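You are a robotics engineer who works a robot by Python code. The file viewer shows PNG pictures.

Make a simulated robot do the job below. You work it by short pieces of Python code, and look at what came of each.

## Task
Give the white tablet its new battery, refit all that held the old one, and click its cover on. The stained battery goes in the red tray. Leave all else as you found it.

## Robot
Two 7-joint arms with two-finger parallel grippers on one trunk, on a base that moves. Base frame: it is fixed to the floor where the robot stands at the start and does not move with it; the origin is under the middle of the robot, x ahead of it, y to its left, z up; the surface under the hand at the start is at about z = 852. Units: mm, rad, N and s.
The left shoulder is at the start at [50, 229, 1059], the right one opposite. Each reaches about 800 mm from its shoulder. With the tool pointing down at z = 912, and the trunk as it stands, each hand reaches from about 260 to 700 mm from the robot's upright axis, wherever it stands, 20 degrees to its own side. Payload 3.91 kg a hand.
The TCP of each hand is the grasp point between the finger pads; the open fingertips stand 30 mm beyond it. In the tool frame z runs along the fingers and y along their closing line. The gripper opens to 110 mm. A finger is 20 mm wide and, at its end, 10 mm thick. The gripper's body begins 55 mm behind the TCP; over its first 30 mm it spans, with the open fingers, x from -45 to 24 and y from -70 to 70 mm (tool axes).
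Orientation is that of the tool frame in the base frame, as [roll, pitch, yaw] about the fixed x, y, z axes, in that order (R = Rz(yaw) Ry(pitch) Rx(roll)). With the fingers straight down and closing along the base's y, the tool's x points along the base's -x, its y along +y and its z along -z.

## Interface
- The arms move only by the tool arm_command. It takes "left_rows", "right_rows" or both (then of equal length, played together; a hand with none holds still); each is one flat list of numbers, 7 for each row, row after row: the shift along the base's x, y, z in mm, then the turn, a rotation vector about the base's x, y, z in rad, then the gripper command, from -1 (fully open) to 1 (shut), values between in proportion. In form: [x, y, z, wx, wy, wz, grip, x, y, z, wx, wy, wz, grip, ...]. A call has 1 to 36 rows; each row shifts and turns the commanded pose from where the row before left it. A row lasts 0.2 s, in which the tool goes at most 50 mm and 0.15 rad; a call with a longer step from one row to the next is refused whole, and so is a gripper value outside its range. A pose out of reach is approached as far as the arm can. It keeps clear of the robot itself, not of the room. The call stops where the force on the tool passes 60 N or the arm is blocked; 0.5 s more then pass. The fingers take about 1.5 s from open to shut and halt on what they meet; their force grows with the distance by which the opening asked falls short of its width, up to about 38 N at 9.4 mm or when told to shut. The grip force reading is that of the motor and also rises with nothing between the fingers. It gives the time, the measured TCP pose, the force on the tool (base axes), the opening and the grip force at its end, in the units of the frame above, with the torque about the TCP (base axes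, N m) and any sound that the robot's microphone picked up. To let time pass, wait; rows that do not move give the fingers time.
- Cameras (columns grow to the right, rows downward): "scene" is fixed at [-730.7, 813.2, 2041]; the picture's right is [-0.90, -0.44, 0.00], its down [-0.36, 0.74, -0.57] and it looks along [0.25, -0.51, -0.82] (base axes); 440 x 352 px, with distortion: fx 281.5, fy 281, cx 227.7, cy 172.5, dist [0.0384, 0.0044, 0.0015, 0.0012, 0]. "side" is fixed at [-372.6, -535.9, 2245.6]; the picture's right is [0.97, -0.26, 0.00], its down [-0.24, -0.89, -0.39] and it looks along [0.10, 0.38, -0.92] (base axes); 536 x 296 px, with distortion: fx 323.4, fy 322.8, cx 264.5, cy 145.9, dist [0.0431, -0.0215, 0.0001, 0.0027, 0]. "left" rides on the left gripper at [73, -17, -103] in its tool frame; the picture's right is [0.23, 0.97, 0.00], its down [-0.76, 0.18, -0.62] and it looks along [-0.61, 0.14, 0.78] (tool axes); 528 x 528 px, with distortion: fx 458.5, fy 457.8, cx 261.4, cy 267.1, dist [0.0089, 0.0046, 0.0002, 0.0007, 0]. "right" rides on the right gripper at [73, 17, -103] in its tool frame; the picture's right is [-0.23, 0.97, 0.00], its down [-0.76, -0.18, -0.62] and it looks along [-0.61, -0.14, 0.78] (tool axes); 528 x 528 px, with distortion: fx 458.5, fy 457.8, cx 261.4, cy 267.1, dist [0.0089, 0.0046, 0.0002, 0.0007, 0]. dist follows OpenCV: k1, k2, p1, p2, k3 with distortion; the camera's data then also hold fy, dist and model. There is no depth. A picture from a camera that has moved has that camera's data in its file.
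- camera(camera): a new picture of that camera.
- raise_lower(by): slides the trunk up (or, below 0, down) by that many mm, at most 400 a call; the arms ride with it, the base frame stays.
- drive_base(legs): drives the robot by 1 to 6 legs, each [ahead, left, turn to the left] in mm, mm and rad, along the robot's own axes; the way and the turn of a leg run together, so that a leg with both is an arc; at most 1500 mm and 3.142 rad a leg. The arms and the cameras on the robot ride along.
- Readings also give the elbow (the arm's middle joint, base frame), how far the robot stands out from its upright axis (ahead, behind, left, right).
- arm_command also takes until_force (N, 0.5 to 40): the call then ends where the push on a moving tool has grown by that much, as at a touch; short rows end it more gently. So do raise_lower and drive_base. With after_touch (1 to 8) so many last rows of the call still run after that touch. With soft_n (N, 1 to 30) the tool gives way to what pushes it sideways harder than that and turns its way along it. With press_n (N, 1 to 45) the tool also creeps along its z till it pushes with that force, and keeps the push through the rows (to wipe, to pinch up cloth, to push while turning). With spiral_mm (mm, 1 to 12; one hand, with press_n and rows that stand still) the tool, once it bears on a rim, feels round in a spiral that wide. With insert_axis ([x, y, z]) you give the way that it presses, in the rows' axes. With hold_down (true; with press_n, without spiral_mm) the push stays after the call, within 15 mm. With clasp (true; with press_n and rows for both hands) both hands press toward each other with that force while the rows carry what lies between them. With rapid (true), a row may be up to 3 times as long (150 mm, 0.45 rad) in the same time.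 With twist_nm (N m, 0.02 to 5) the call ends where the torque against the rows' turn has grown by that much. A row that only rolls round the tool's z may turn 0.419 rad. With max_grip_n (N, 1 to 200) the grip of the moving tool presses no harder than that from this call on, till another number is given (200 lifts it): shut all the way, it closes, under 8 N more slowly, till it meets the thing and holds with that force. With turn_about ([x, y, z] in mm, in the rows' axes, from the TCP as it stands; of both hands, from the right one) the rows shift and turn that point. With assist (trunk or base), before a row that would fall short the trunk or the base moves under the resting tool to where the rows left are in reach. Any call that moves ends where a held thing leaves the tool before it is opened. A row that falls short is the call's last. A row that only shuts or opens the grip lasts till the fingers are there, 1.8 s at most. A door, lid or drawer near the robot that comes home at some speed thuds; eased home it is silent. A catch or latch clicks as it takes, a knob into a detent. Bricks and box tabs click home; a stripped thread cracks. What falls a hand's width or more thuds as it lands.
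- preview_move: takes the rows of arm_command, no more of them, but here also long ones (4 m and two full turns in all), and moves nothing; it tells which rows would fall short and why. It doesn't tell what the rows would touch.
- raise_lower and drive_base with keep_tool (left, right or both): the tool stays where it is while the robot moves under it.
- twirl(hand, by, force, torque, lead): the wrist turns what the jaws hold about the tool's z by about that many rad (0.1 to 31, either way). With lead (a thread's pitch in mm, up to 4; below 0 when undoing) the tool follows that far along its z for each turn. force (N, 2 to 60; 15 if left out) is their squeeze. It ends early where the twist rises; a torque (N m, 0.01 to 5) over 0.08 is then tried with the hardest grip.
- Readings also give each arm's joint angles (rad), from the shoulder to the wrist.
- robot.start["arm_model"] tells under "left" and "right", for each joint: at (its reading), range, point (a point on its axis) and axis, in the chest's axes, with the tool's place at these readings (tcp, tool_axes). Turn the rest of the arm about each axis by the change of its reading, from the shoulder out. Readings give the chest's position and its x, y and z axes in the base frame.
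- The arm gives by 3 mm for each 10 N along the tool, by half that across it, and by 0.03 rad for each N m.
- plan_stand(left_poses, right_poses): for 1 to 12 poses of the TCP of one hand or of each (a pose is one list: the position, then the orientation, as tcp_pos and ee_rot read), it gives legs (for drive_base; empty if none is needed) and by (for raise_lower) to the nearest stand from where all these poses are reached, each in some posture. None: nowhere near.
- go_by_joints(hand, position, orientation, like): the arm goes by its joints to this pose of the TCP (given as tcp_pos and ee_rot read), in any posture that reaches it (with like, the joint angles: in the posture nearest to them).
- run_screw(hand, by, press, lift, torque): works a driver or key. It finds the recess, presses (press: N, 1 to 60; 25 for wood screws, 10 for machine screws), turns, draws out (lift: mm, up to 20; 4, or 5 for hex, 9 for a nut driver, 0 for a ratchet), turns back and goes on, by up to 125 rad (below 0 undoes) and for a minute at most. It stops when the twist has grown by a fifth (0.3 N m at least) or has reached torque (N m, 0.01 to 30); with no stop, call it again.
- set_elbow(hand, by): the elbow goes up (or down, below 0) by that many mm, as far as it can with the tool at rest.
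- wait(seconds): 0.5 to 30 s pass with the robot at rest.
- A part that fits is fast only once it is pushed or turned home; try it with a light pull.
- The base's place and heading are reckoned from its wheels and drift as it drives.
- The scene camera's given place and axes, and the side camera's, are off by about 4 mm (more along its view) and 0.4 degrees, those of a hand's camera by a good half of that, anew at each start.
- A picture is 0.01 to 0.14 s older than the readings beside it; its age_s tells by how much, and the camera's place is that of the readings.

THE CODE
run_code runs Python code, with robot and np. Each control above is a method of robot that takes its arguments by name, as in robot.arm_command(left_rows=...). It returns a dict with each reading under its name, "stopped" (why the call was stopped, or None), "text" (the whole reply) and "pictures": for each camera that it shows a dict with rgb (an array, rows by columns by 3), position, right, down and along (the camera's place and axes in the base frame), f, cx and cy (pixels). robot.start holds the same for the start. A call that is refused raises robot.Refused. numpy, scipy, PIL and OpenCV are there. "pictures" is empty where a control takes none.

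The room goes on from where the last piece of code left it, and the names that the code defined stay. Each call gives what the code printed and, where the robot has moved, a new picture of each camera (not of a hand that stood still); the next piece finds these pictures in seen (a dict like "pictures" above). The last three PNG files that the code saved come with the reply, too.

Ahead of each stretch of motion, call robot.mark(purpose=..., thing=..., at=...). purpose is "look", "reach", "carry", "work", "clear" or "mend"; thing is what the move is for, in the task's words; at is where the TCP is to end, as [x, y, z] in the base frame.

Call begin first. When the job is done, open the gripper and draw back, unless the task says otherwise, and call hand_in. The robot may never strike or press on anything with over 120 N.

Request:
begin()

```text
The code runs in /workdir/runs/start0.
clock: 0.0
left_tcp_pos: [434.6, 275.0, 1074.5]
left_ee_rot: [-3.14, 0.0, -3.141]
left_wrist_force: [-0.9, -0.4, 0.3]
left_wrist_torque: [-0.02, 0.0, -0.03]
left_grip_width: 110.0
left_grasp_force: 0.0
left_joint angles: [1.909, 0.92, -1.368, 1.677, 1.848, -2.011, 0.841]
left_elbow: [241.6, 460.7, 1132.4]
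right_tcp_pos: [405.0, -94.8, 1044.6]
right_ee_rot: [3.141, 0.001, 3.14]
right_wrist_force: [-0.4, -0.2, -0.6]
right_wrist_torque: [0.04, 0.0, 0.0]
right_grip_width: 110.1
right_grasp_force: 0.0
right_joint angles: [1.787, 0.504, -1.265, 1.763, -1.29, 1.927, -1.803]
right_elbow: [321.8, -364.2, 1126.1]
trunk travel left (down, up): [-279.0, 224.0]
robot x, y, heading: [2.1, 1.0, 0.0]
stands out: [482.0, 295.0, 531.0, 427.0]
chest position: [-0.1, -0.4, 1059.0]
chest axes: [[1.0, 0.0, 0.0], [0.0, 1.0, 0.0], [0.0, 0.0, 1.0]]
at 0 s; pictures: scene, right, left, side
```

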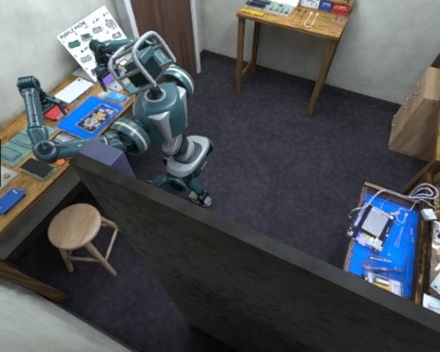

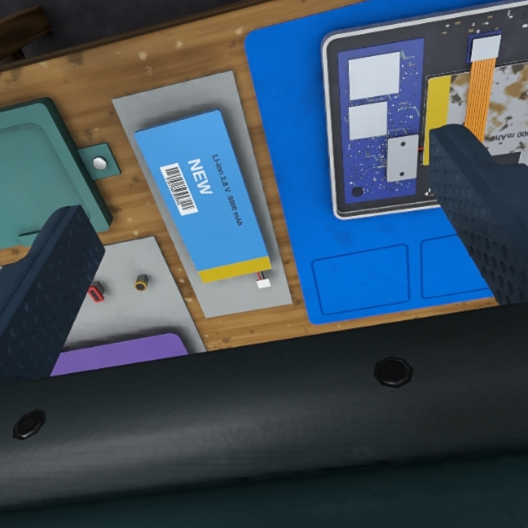

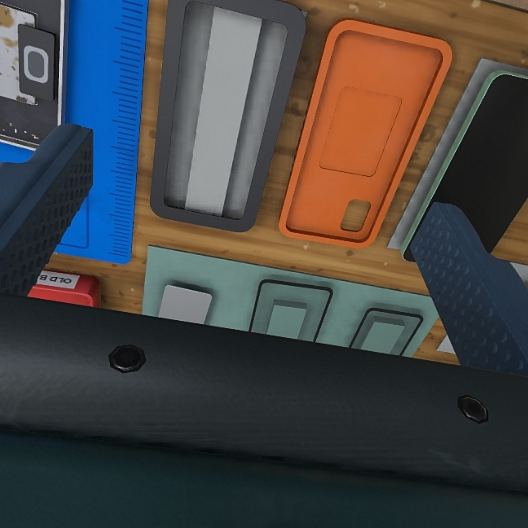

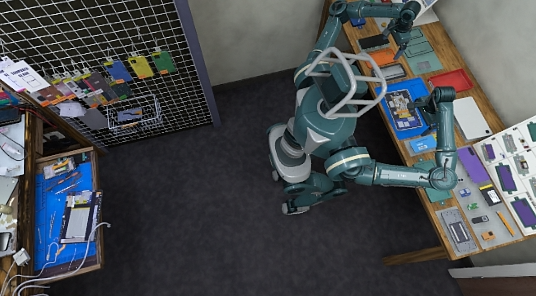

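```python
from PIL import Image
import cv2, os
print(robot.start.keys())
P=robot.start['pictures']
for k,v in P.items():
    print(k,{a:(b if a!='rgb' else b.shape) for a,b in v.items()})
def save(name,rgb,box=None,s=3):
    im=Image.fromarray(np.asarray(rgb).astype(np.uint8))
    if box: im=im.crop(box)
    im=im.resize((int(im.width*s),int(im.height*s)),Image.LANCZOS)
    im.save(name)
save('a.png',P['side']['rgb'],(330,0,536,260),5)
save('b.png',P['scene']['rgb'],(0,40,170,220),6)
save('c.png',P['right']['rgb'],(0,0,528,400),2.5)
print(robot.start['arm_model'])
```

```text
dict_keys(['stopped', 'text', 'clock', 'left_tcp_pos', 'left_ee_rot', 'left_wrist_force', 'left_wrist_torque', 'left_grip_width', 'left_grasp_force', 'left_joint angles', 'left_elbow', 'right_tcp_pos', 'right_ee_rot', 'right_wrist_force', 'right_wrist_torque', 'right_grip_width', 'right_grasp_force', 'right_joint angles', 'right_elbow', 'trunk travel left (down, up)', 'robot x, y, heading', 'stands out', 'chest position', 'chest axes', 'pictures', 'arm_model'])
scene {'position': array([-730.7,  813.2, 2041. ]), 'right': array([-0.8996, -0.4367,  0.    ]), 'down': array([-0.3594,  0.7403, -0.5681]), 'along': array([ 0.2481, -0.5111, -0.8229]), 'f': 281.5, 'cx': 227.7, 'cy': 172.5, 'fy': 281.0, 'dist': array([0.0384, 0.0044, 0.0015, 0.0012, 0.    ]), 'model': 'radial', 'age_s': 0.028, 'rgb': (352, 440, 3)}
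right {'position': array([ 331.6,  -78. , 1148.5]), 'right': array([ 2.268e-01,  9.740e-01, -6.000e-04]), 'down': array([ 0.7613, -0.1769,  0.6237]), 'along': array([ 0.6073, -0.142 , -0.7817]), 'f': 458.5, 'cx': 261.4, 'cy': 267.1, 'fy': 457.8, 'dist': array([0.0089, 0.0046, 0.0002, 0.0007, 0.    ]), 'model': 'radial', 'age_s': 0.023, 'rgb': (528, 528, 3)}
left {'position': array([ 363.4,  258.4, 1174.4]), 'right': array([-2.270e-01,  9.739e-01,  4.000e-04]), 'down': array([0.7614, 0.1773, 0.6235]), 'along': array([ 0.6071,  0.1418, -0.7818]), 'f': 458.5, 'cx': 261.4, 'cy': 267.1, 'fy': 457.8, 'dist': array([0.0089, 0.0046, 0.0002, 0.0007, 0.    ]), 'model': 'radial', 'age_s': 0.021, 'rgb': (528, 528, 3)}
side {'position': array([-372.6, -535.9, 2245.6]), 'right': array([ 0.966 , -0.2585,  0.    ]), 'down': array([-0.2381, -0.89  , -0.3889]), 'along': array([ 0.1005,  0.3757, -0.9213]), 'f': 323.4, 'cx': 264.5, 'cy': 145.9, 'fy': 322.8, 'dist': array([ 0.0431, -0.0215,  0.0001,  0.0027,  0.    ]), 'model': 'radial', 'age_s': 0.037, 'rgb': (296, 536, 3)}
{'left': {'at': [1.90956, 0.91944, -1.36764, 1.67691, 1.84848, -2.0101, 0.84195], 'range': [[-1.15192, 2.96706], [-0.40143, 2.56563], [-2.56563, 2.56563], [0.03491, 2.51327], [-2.86234, 2.86234], [-2.00713, 2.00713], [-3.00197, 3.00197]], 'point': [[50.0, 164.6, 0.0], [50.0, 229.0, 0.0], [103.2, 303.0, 18.7], [240.6, 463.7, 71.4], [311.3, 413.5, 117.2], [434.4, 275.8, 204.0], [434.4, 275.8, 149.0]], 'axis': [[0.0, -1.0, 0.0], [-0.3323, 0.0, 0.9432], [-0.5718, -0.7953, -0.2014], [0.4768, -0.1223, -0.8705], [-0.6034, 0.6746, -0.4253], [-0.7455, -0.6665, 0.0003], [0.0002, 0.0002, 1.0]], 'slides': [False, False, False, False, False, False, False], 'tcp': [434.4, 275.8, 14.0], 'tool_axes': [[-1.0, -0.0006, 0.0002], [-0.0006,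 1.0, -0.0002], [-0.0002, -0.0002, -1.0]]}, 'right': {'at': [1.78722, 0.50388, -1.26554, 1.76261, -1.29032, 1.92772, -1.80223], 'range': [[-1.15192, 2.96706], [-0.40143, 2.56563], [-2.56563, 2.56563], [0.03491, 2.51327], [-2.86234, 2.86234], [-2.00713, 2.00713], [-3.00197, 3.00197]], 'point': [[50.0, -164.6, 0.0], [50.0, -229.0, 0.0], [129.5, -273.9, 17.5], [322.8, -362.0, 66.1], [361.8, -280.7, 104.9], [405.7, -94.7, 176.1], [405.7, -94.7, 121.1]], 'axis': [[0.0, -1.0, 0.0], [0.2147, 0.0, -0.9767], [0.8553, -0.4828, 0.188], [-0.3465, -0.2632, 0.9004], [0.2152, 0.9119, 0.3494], [-0.9733, 0.2296, 0.0], [0.0, 0.0, -1.0]], 'slides': [False, False, False, False, False, False, False], 'tcp': [405.7, -94.7, -13.9], 'tool_axes': [[-1.0, 0.0003, 0.0], [0.0003, 1.0, 0.0], [0.0, 0.0, -1.0]]}}
at 0 s; pictures: a.png, b.png, c.png
```

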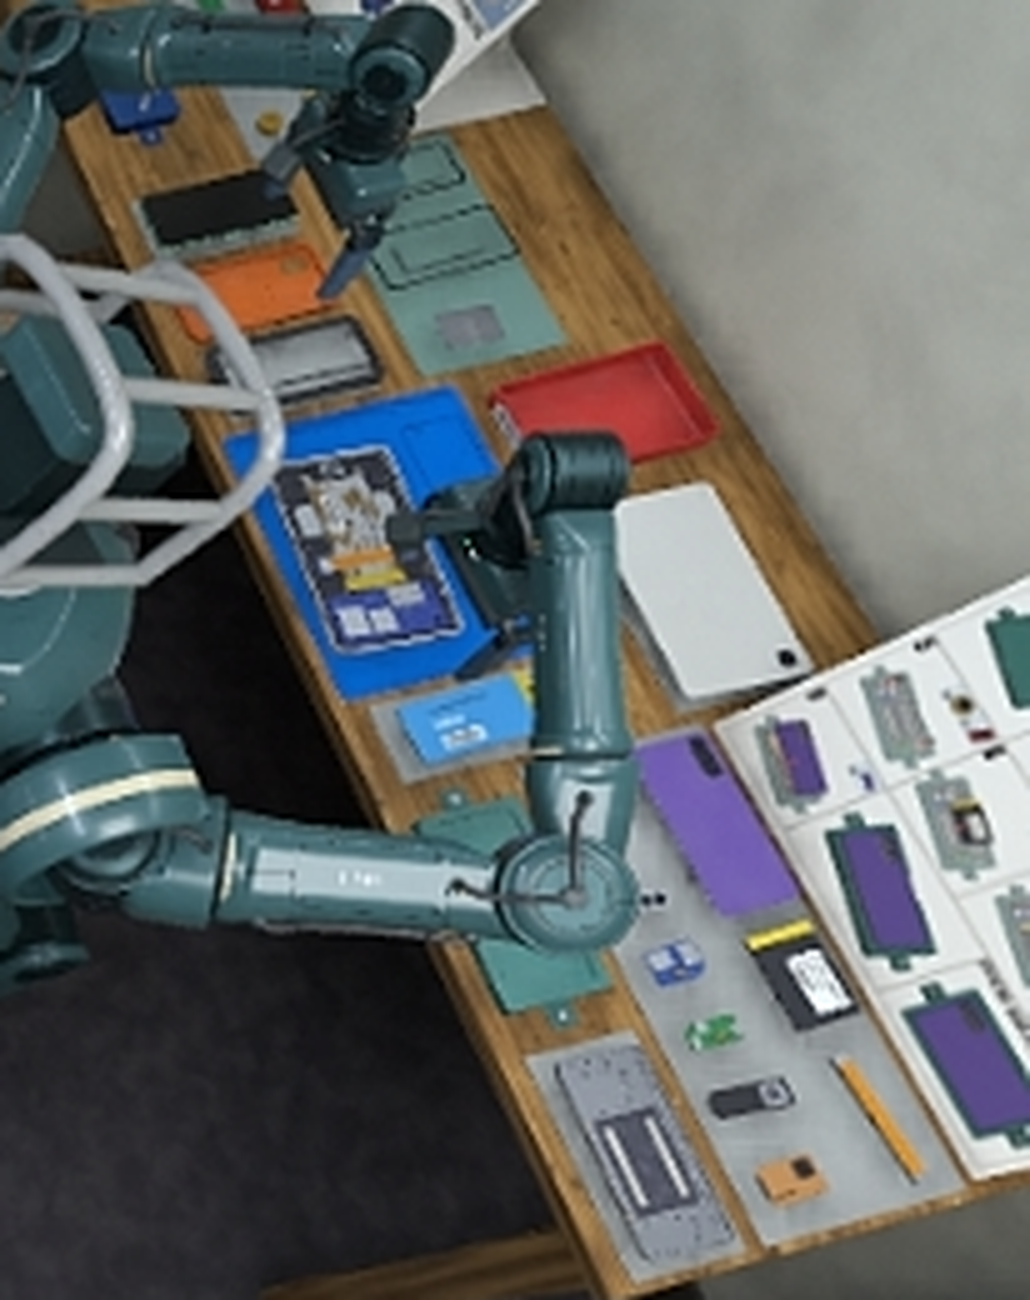

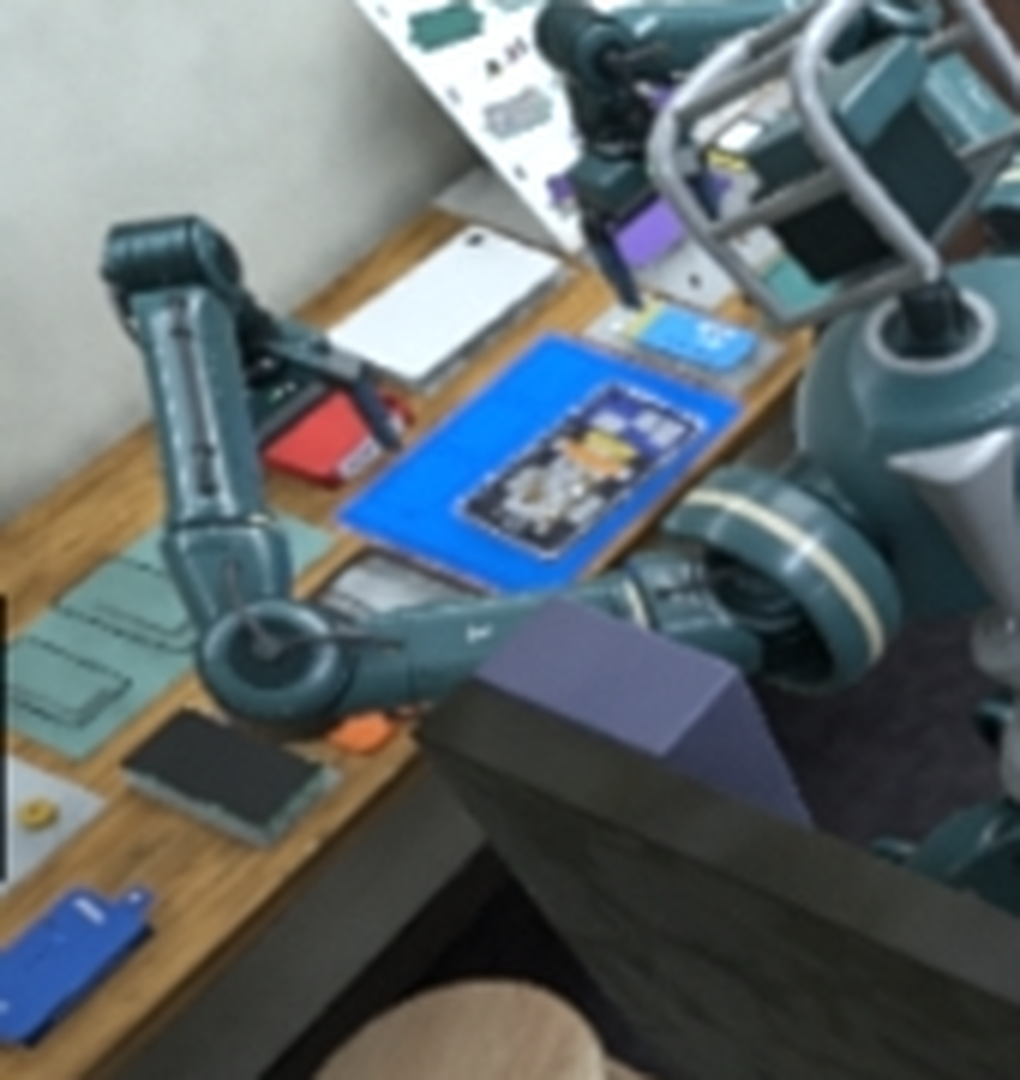

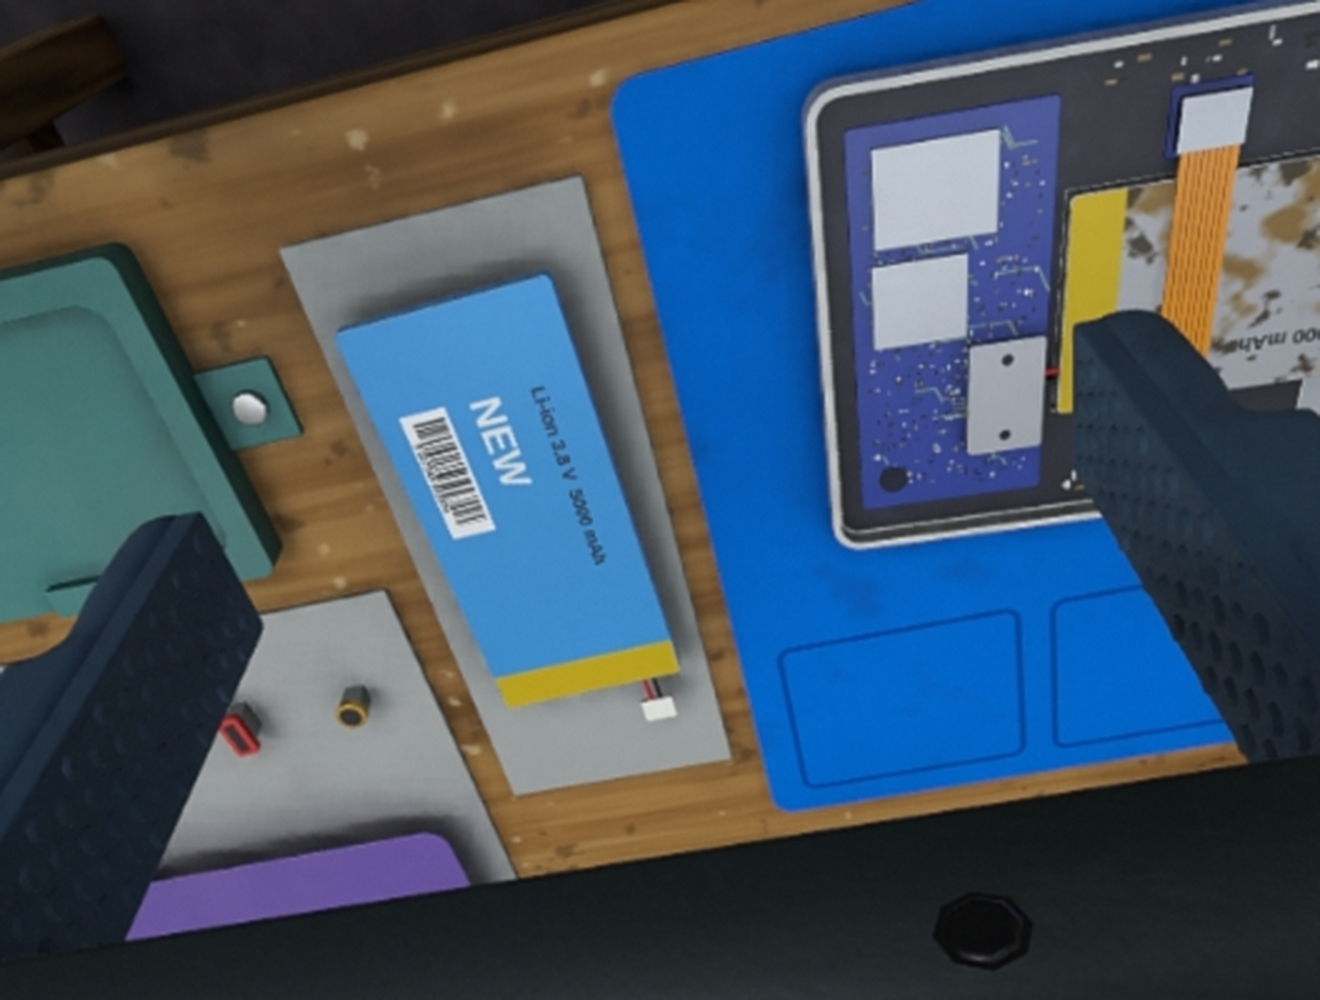

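```python
from scipy.spatial.transform import Rotation as Rot
from PIL import ImageDraw
def Kmat(c): return np.array([[c['f'],0,c['cx']],[0,c['fy'],c['cy']],[0,0,1.]])
def Rc(c): return np.array([c['right'],c['down'],c['along']])
def proj(c,X):
    X=np.asarray(X,float); sh=X.shape[:-1]
    Y=(X.reshape(-1,3)-c['position'])@Rc(c).T
    x=Y[:,0]/Y[:,2]; y=Y[:,1]/Y[:,2]
    k1,k2,p1,p2,k3=c['dist']; r2=x*x+y*y
    d=1+k1*r2+k2*r2*r2+k3*r2**3
    xd=x*d+2*p1*x*y+p2*(r2+2*x*x); yd=y*d+p1*(r2+2*y*y)+2*p2*x*y
    u=c['f']*xd+c['cx']; v=c['fy']*yd+c['cy']
    u[Y[:,2]<=0]=-1e4
    return np.stack([u,v],-1).reshape(sh+(2,))
def ray(c,uv):
    p=cv2.undistortPoints(np.array(uv,float).reshape(1,1,2),Kmat(c),np.array(c['dist'],float))[0,0]
    d=Rc(c).T@np.array([p[0],p[1],1]); return d/np.linalg.norm(d)
def onz(c,uv,z):
    d=ray(c,uv); return c['position']+d*(z-c['position'][2])/d[2]
def tri(obs):
    A=np.zeros((3,3));b=np.zeros(3)
    for c,uv in obs:
        d=ray(c,uv);M=np.eye(3)-np.outer(d,d);A+=M;b+=M@c['position']
    X=np.linalg.solve(A,b)
    return X,[np.round(proj(c,X)-np.array(uv),1) for c,uv in obs]
def ortho(c,x0,x1,y0,y1,z,s=4,name=None,grid=20):
    # up = +x, left = +y
    xs=x1-(np.arange(int((x1-x0)*s))+.5)/s; ys=y1-(np.arange(int((y1-y0)*s))+.5)/s
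    X=np.stack(list(np.meshgrid(xs,ys,indexing='ij'))+[np.full((len(xs),len(ys)),float(z))],-1)
    uv=proj(c,X).astype(np.float32)
    o=cv2.remap(np.asarray(c['rgb']).astype(np.uint8),uv[...,0],uv[...,1],cv2.INTER_CUBIC)
    if name:
        im=Image.fromarray(o);d=ImageDraw.Draw(im,'RGBA')
        if grid:
            for x in np.arange(np.ceil(x0/grid)*grid,x1,grid):
                r=(x1-x)*s; d.line([(0,r),(im.width,r)],fill=(255,255,0,60)); d.text((2,r),f'{x:.0f}',fill=(255,255,0,255))
            for y in np.arange(np.ceil(y0/grid)*grid,y1,grid):
                r=(y1-y)*s; d.line([(r,0),(r,im.height)],fill=(255,255,0,60)); d.text((r+2,2),f'{y:.0f}',fill=(255,255,0,255))
        im.save(name)
    return o
ortho(P['side'],220,760,-300,300,858,2,'a.png',50)
ortho(P['right'],240,520,-220,140,860,3.5,'b.png')
ortho(P['left'],240,560,0,300,860,3.5,'c.png');
```

```text
at 0 s; pictures: a.png, b.png, c.png
```

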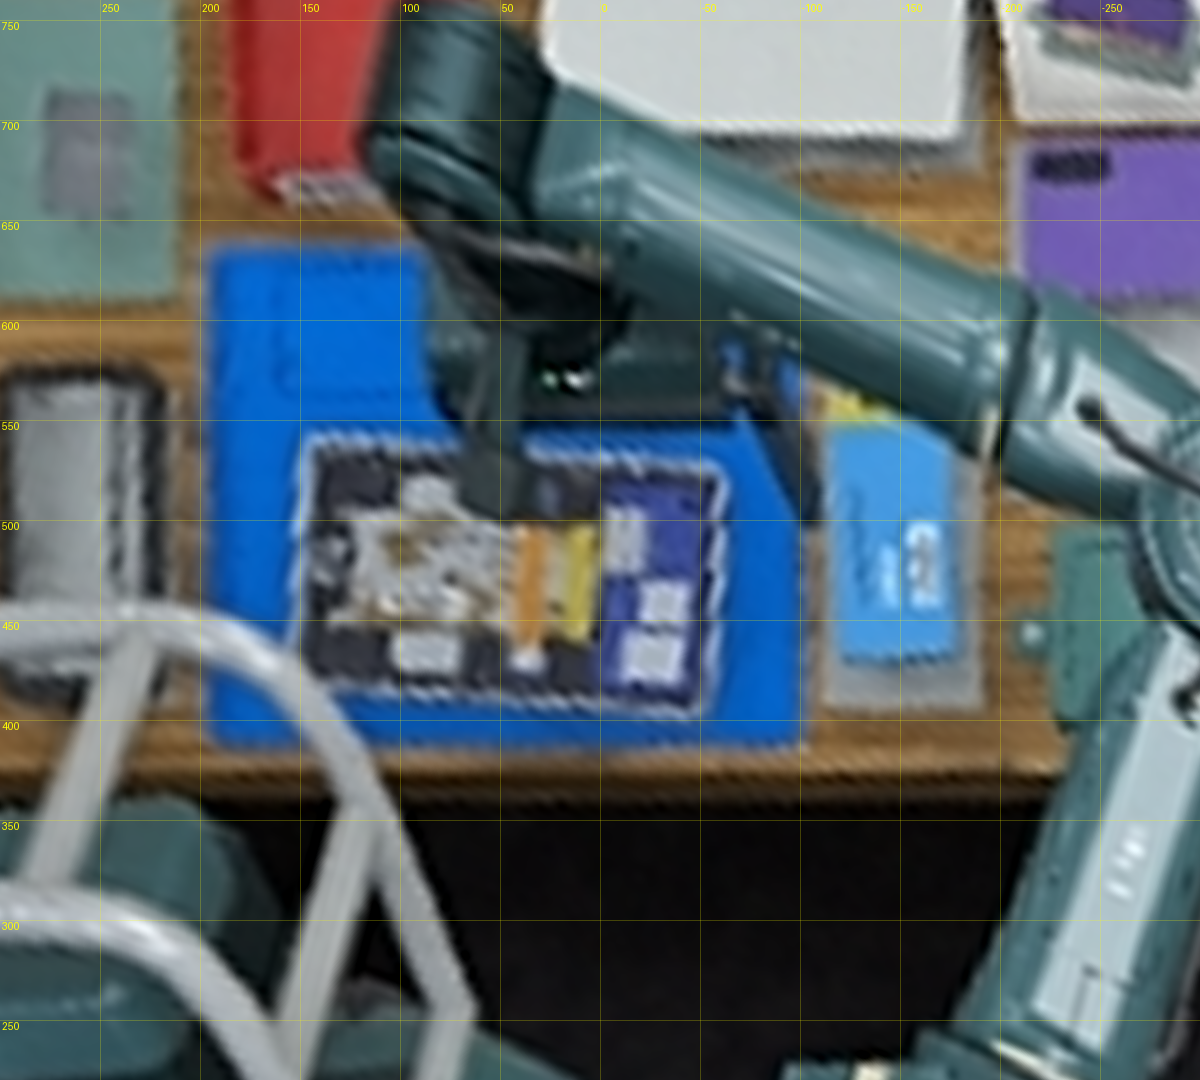

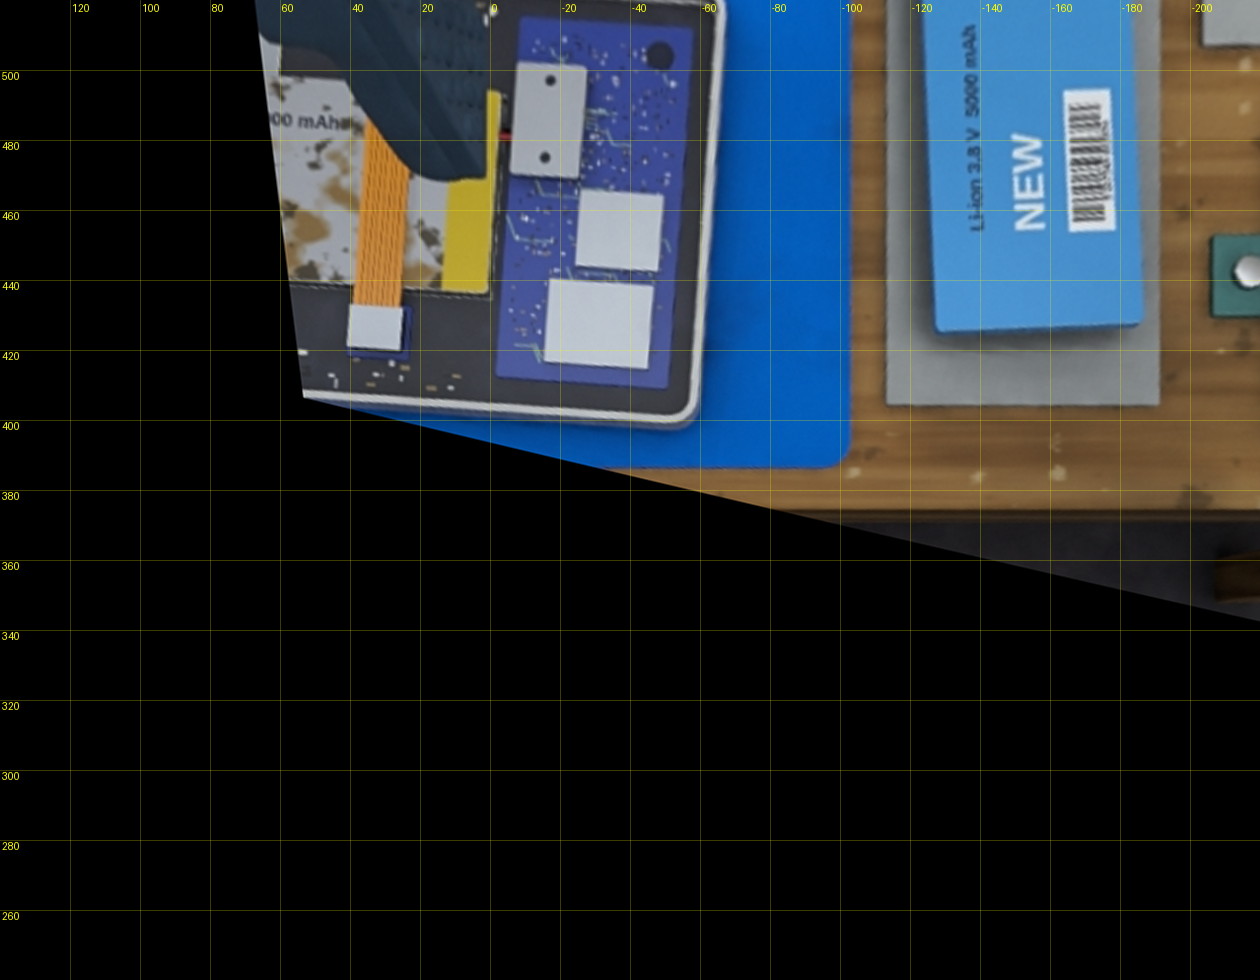

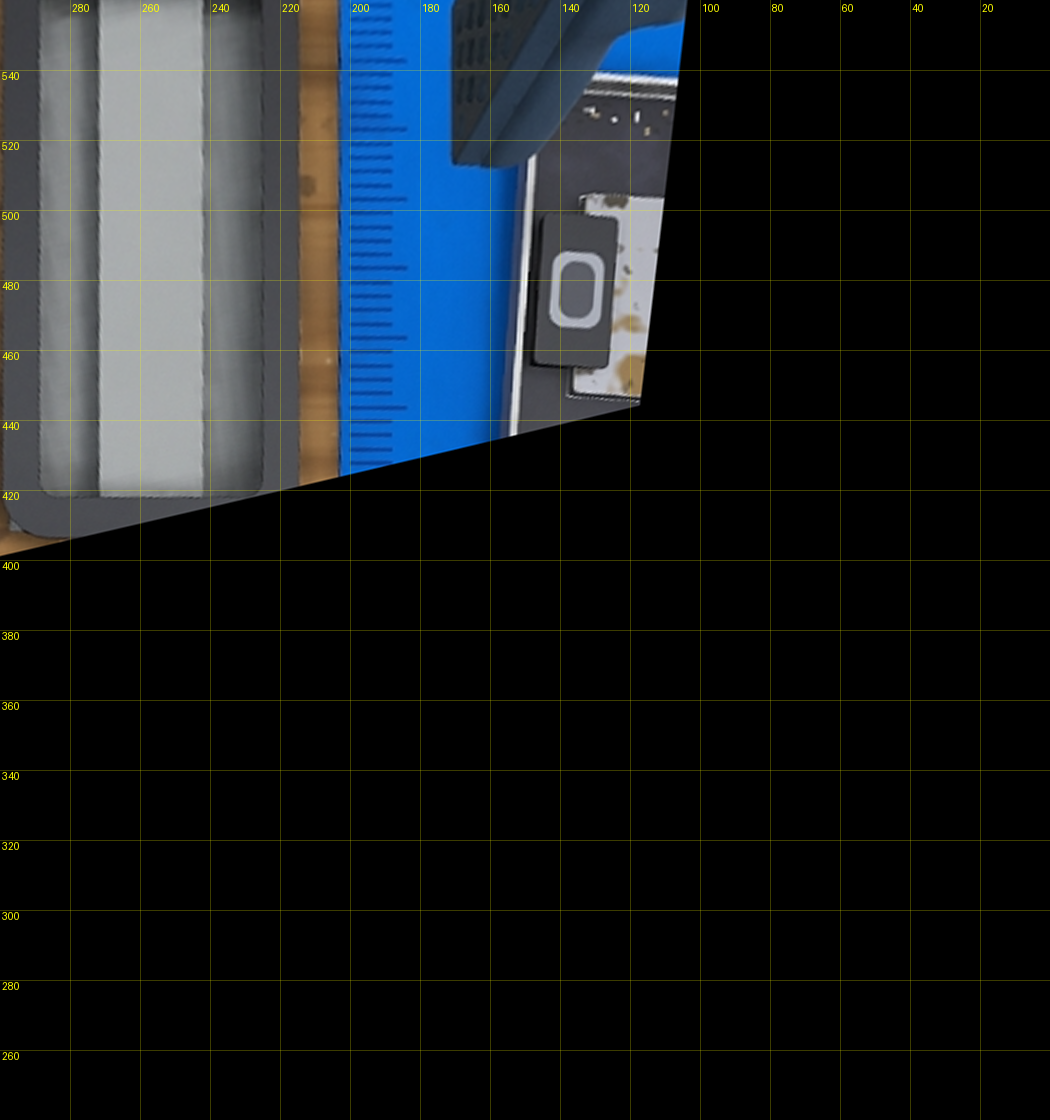

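```python
ortho(P['side'],360,900,-300,300,858,2,'a.png',50)
ortho(P['scene'],360,900,-300,300,858,2,'b.png',50)
ortho(P['right'],380,680,-220,140,860,3.5,'c.png');
```

```text
at 0 s; pictures: a.png, b.png, c.png
```

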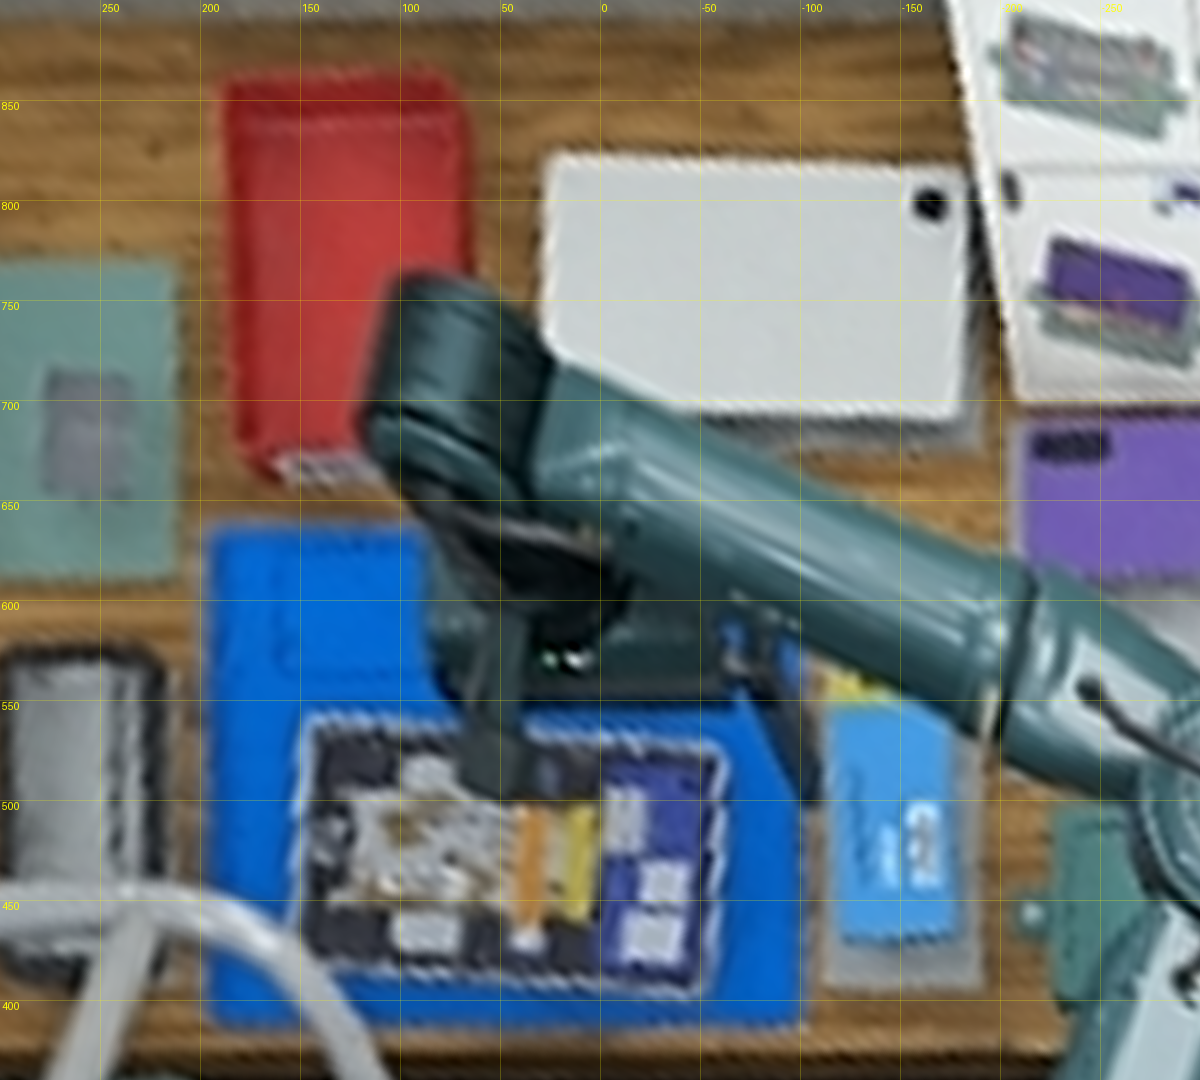

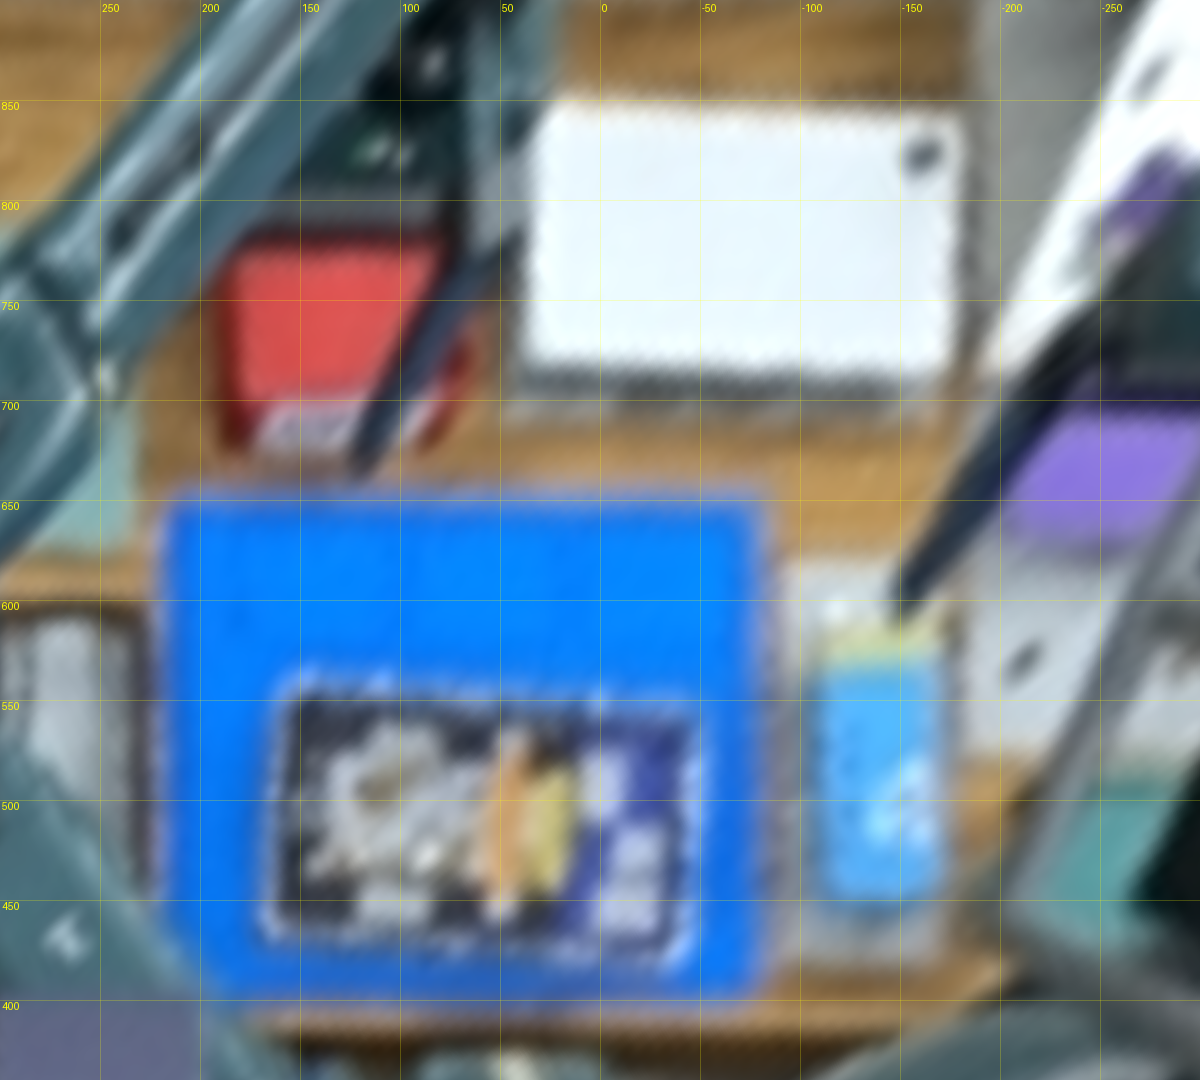

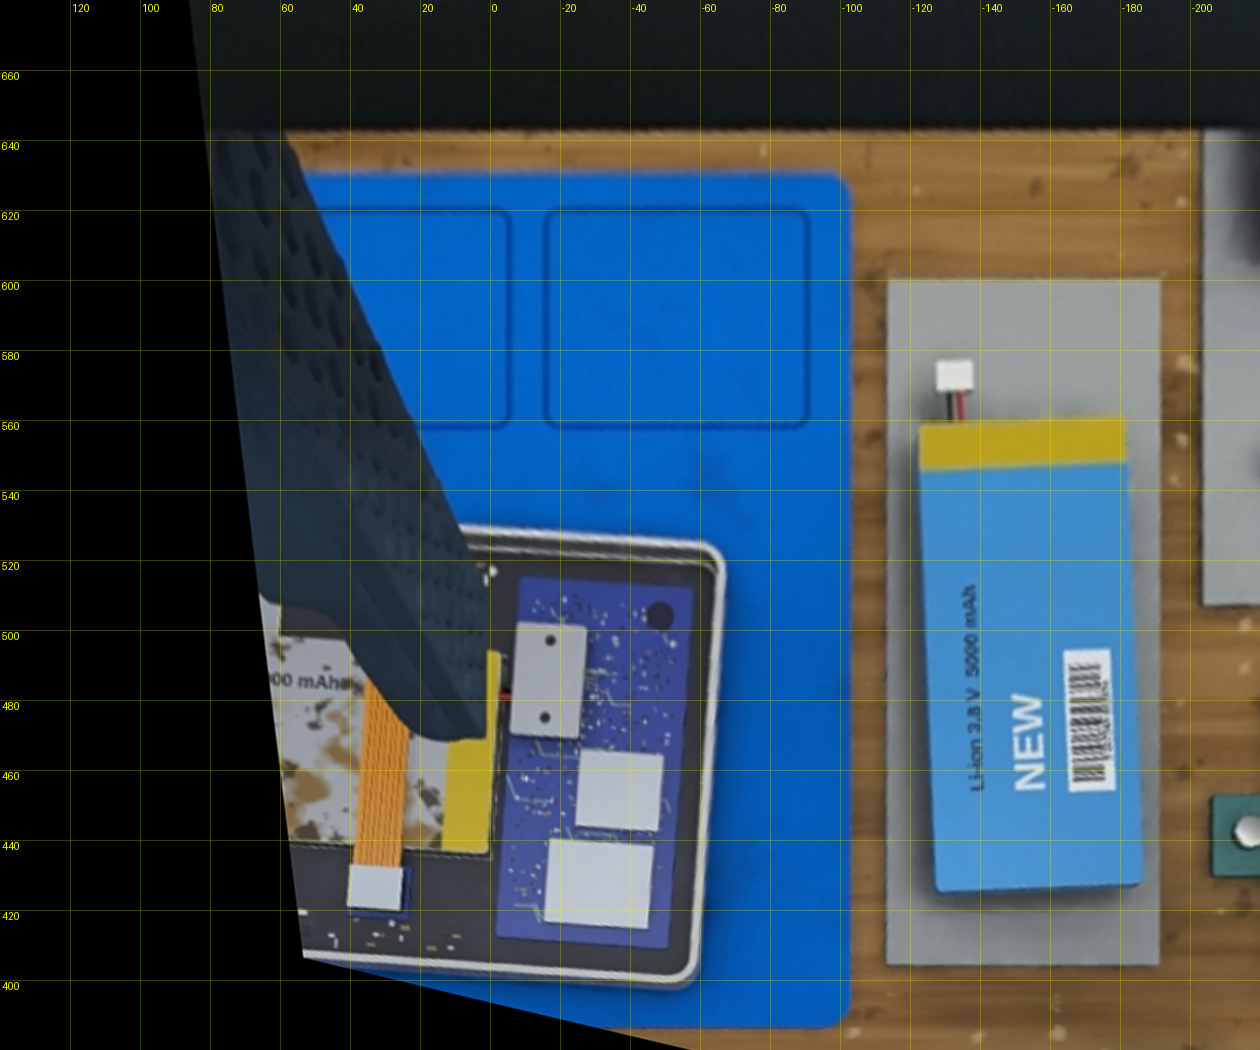

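```python
pi=np.pi
print(robot.plan_stand(left_poses=[[755,35,895,pi,0,pi],[480,160,895,pi,0,pi],[760,125,900,pi,0,pi]],right_poses=[[750,-185,895,pi,0,pi],[460,-70,895,pi,0,pi]]))
print(robot.plan_stand(left_poses=[[750,125,900,pi,0,pi]]))
save('a.png',P['side']['rgb'],(240,0,536,296),4)
save('b.png',P['scene']['rgb'],(0,0,260,300),4)
save('c.png',P['left']['rgb'],(0,0,528,400),2.5)
```

```text
{'stopped': None, 'text': 'legs: [[225.0, 0.0, 0.0]]\nby: 100.0', 'legs': [[225.0, 0.0, 0.0]], 'by': 100.0, 'pictures': {}}
{'stopped': None, 'text': 'legs: [[225.0, 0.0, 0.0]]\nby: 0.0', 'legs': [[225.0, 0.0, 0.0]], 'by': 0.0, 'pictures': {}}
at 0 s; pictures: scene, side, a.png, b.png, c.png
```

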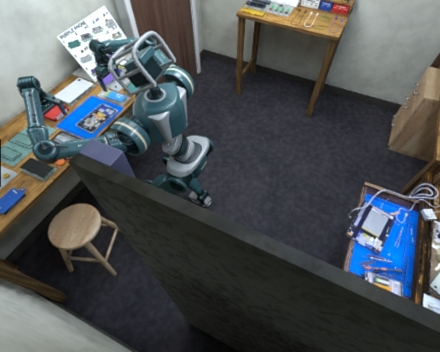

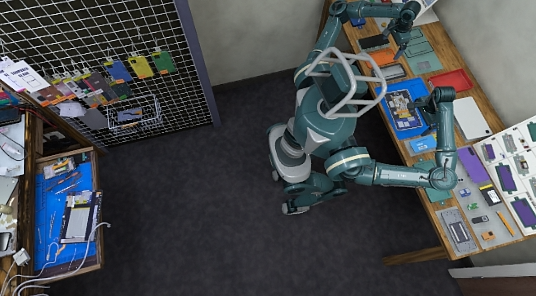

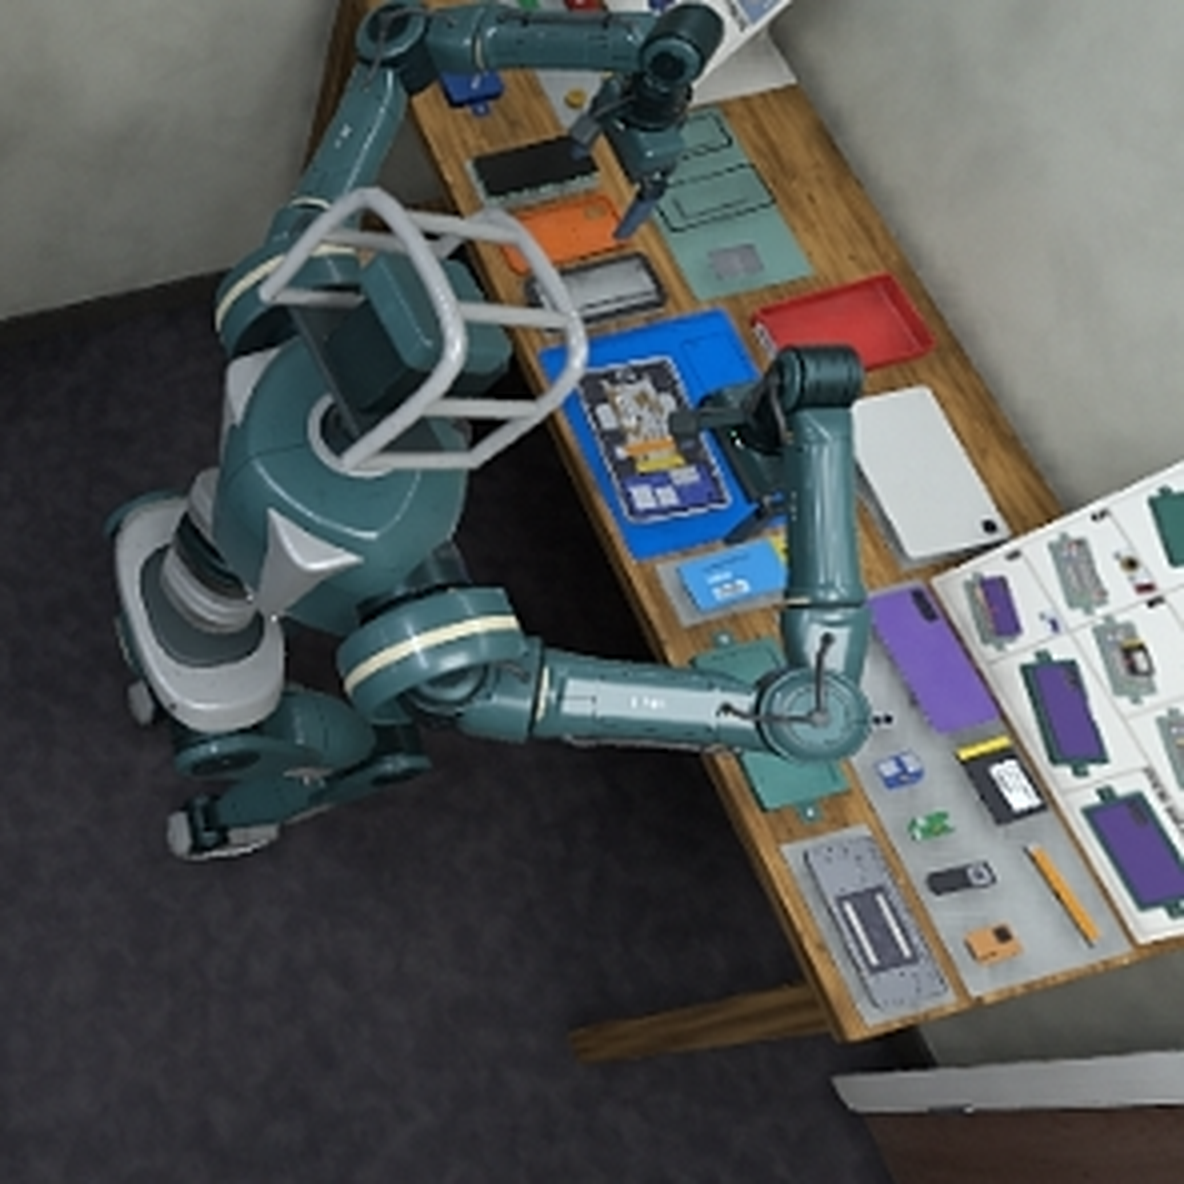

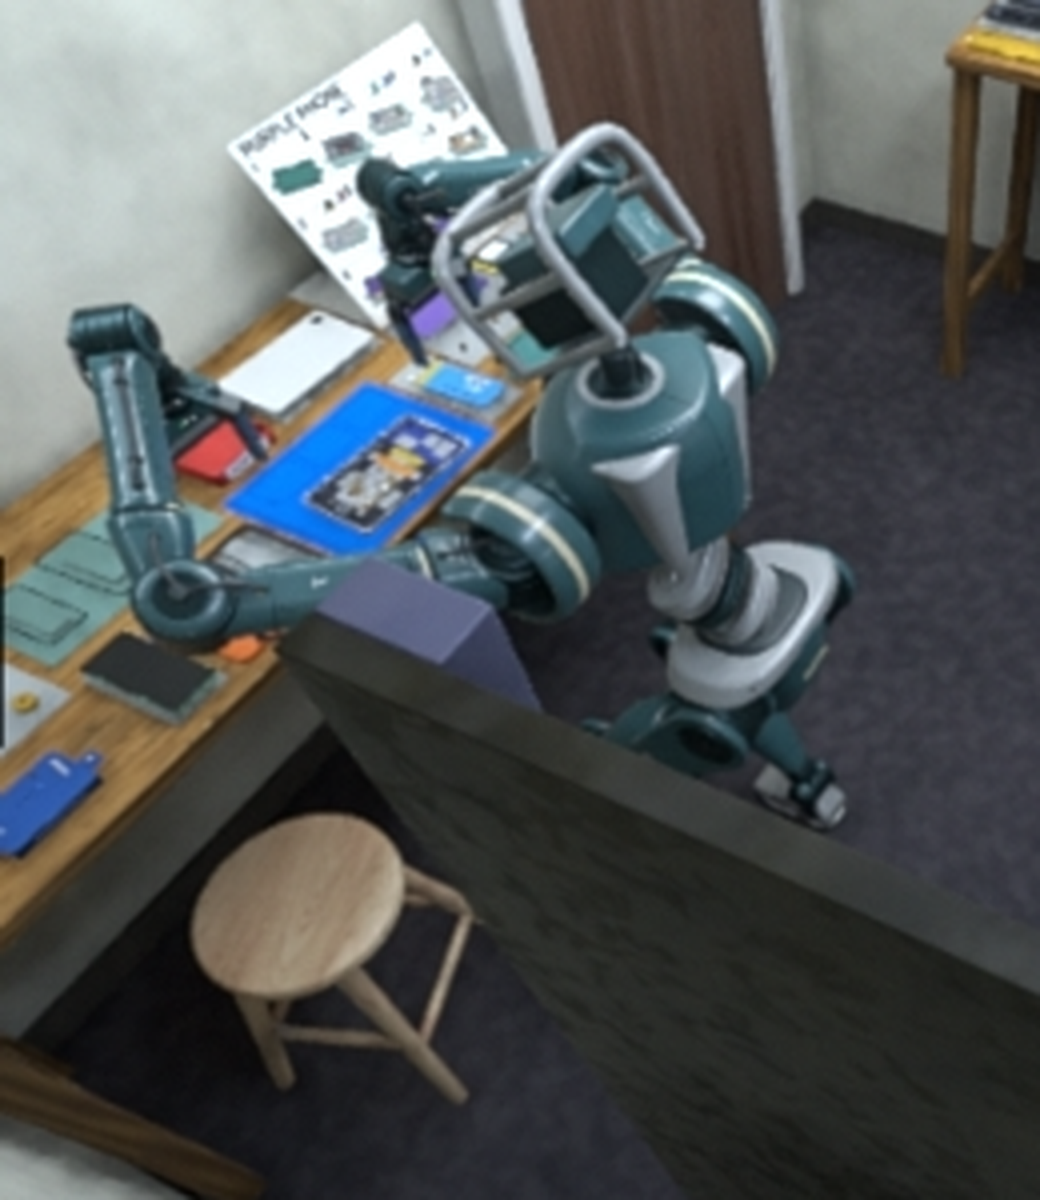

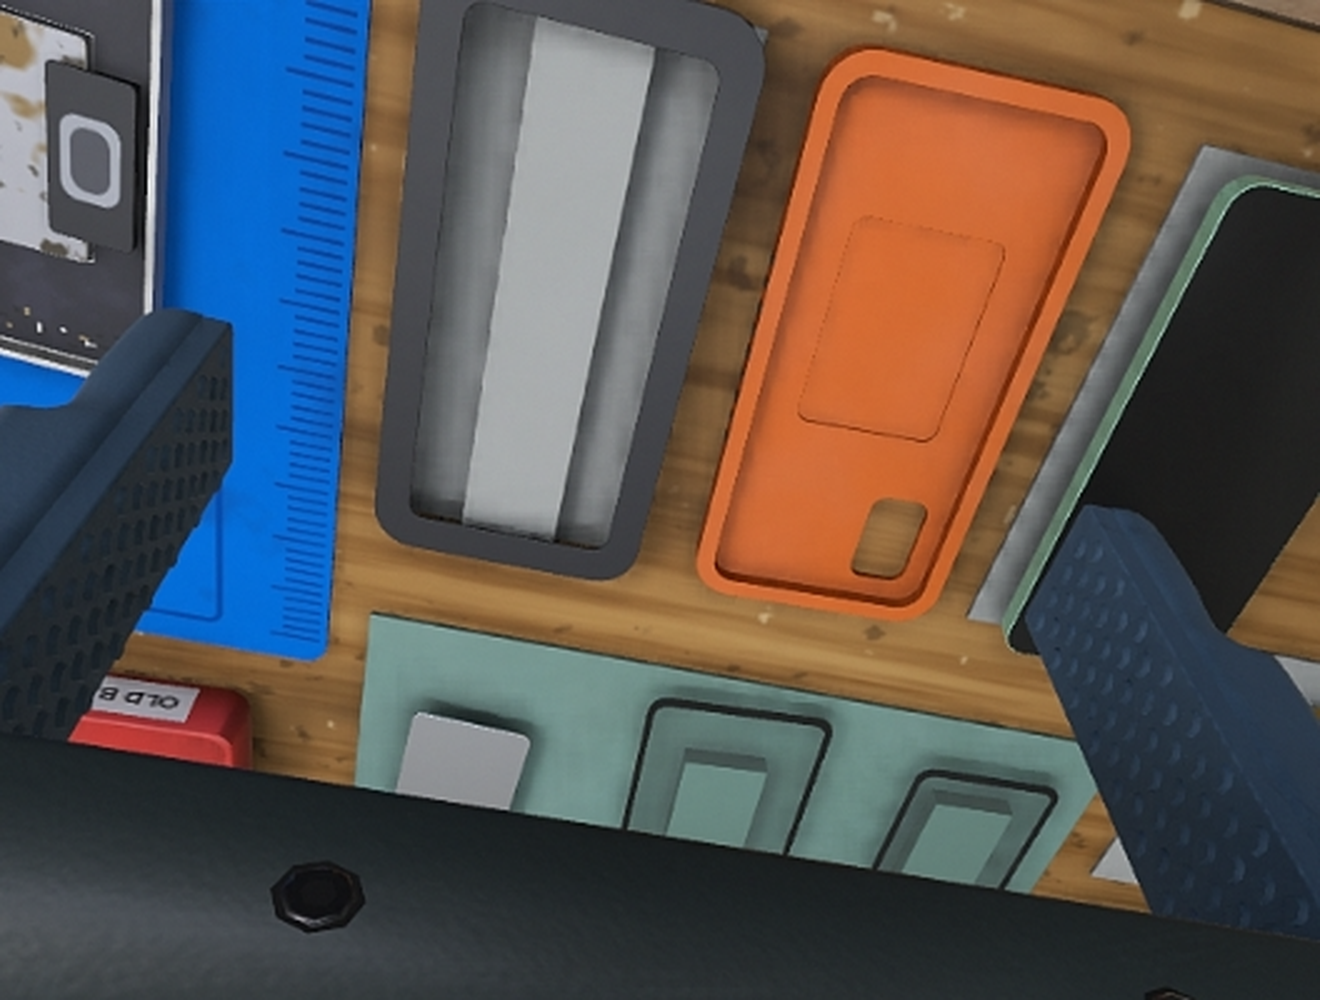

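```python
S=dict(robot.start)
def Rof(e): return Rot.from_euler('xyz',e)
def pose(h): return np.array(S[h+'_tcp_pos'],float),Rof(S[h+'_ee_rot'])
R0=Rof([pi,0,pi])
def Rdown(yaw=0,pitch=0,roll=0): # deg; yaw about base z, then lean about base y, x
    return Rot.from_euler('x',roll,degrees=True)*Rot.from_euler('y',pitch,degrees=True)*Rot.from_euler('z',yaw,degrees=True)*R0
def prev(h,poses):
    p,R=pose(h);rows=[]
    for q,Q in poses:
        rows+=list(np.array(q)-p)+list((Q*R.inv()).as_rotvec())+[-1];p,R=np.array(q,float),Q
    return robot.preview_move(**{h+'_rows':[float(x) for x in rows]})['text']
for dx in (130,160,190):
    print('dx',dx)
    print(prev('left',[([478-dx,137,895],Rdown(-4)),([478-dx,137,895],Rdown(-94)),([470-dx,88,890],Rdown(-94)),([750-dx,35,895],Rdown(-90)),([750-dx,35,950],Rdown(-90))]))
    print(prev('right',[([478-dx,-16,895],Rdown(-4)),([470-dx,88,890],Rdown(86)),([750-dx,-185,895],Rdown(90)),([730-dx,125,900],Rdown(0))]))
```

```text
dx 130
every row is in reach
right hand would fall short: row 3, 4 (row 3: joint 7 at its end (1 is at the shoulder); short by 362.0 mm and 0.07 rad; no clear posture reaches the last pose from here; it does with the base 71.0 mm ahead and 71.0 to the left; it does with the tool turned by [0.367, -0.367, 0.0] rad about the base axes; with assist the robot looks for a place from which the rows are in reach)
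dx 160
every row is in reach
right hand would fall short: row 3, 4 (row 3: joint 7 at its end (1 is at the shoulder); short by 317.0 mm and 0.07 rad; no clear posture reaches the last pose from here; it does with the base 100.0 mm ahead and 0.0 to the left; it does with the tool turned by [0.367, -0.367, 0.0] rad about the base axes; with assist the robot looks for a place from which the rows are in reach)
dx 190
every row is in reach
right hand would fall short: row 3, 4 (row 3: joint 7 at its end (1 is at the shoulder); short by 291.0 mm and 0.052 rad; another posture of the arm reaches the last pose; with assist the robot looks for a place from which the rows are in reach)
at 0 s; pictures: scene, side
```

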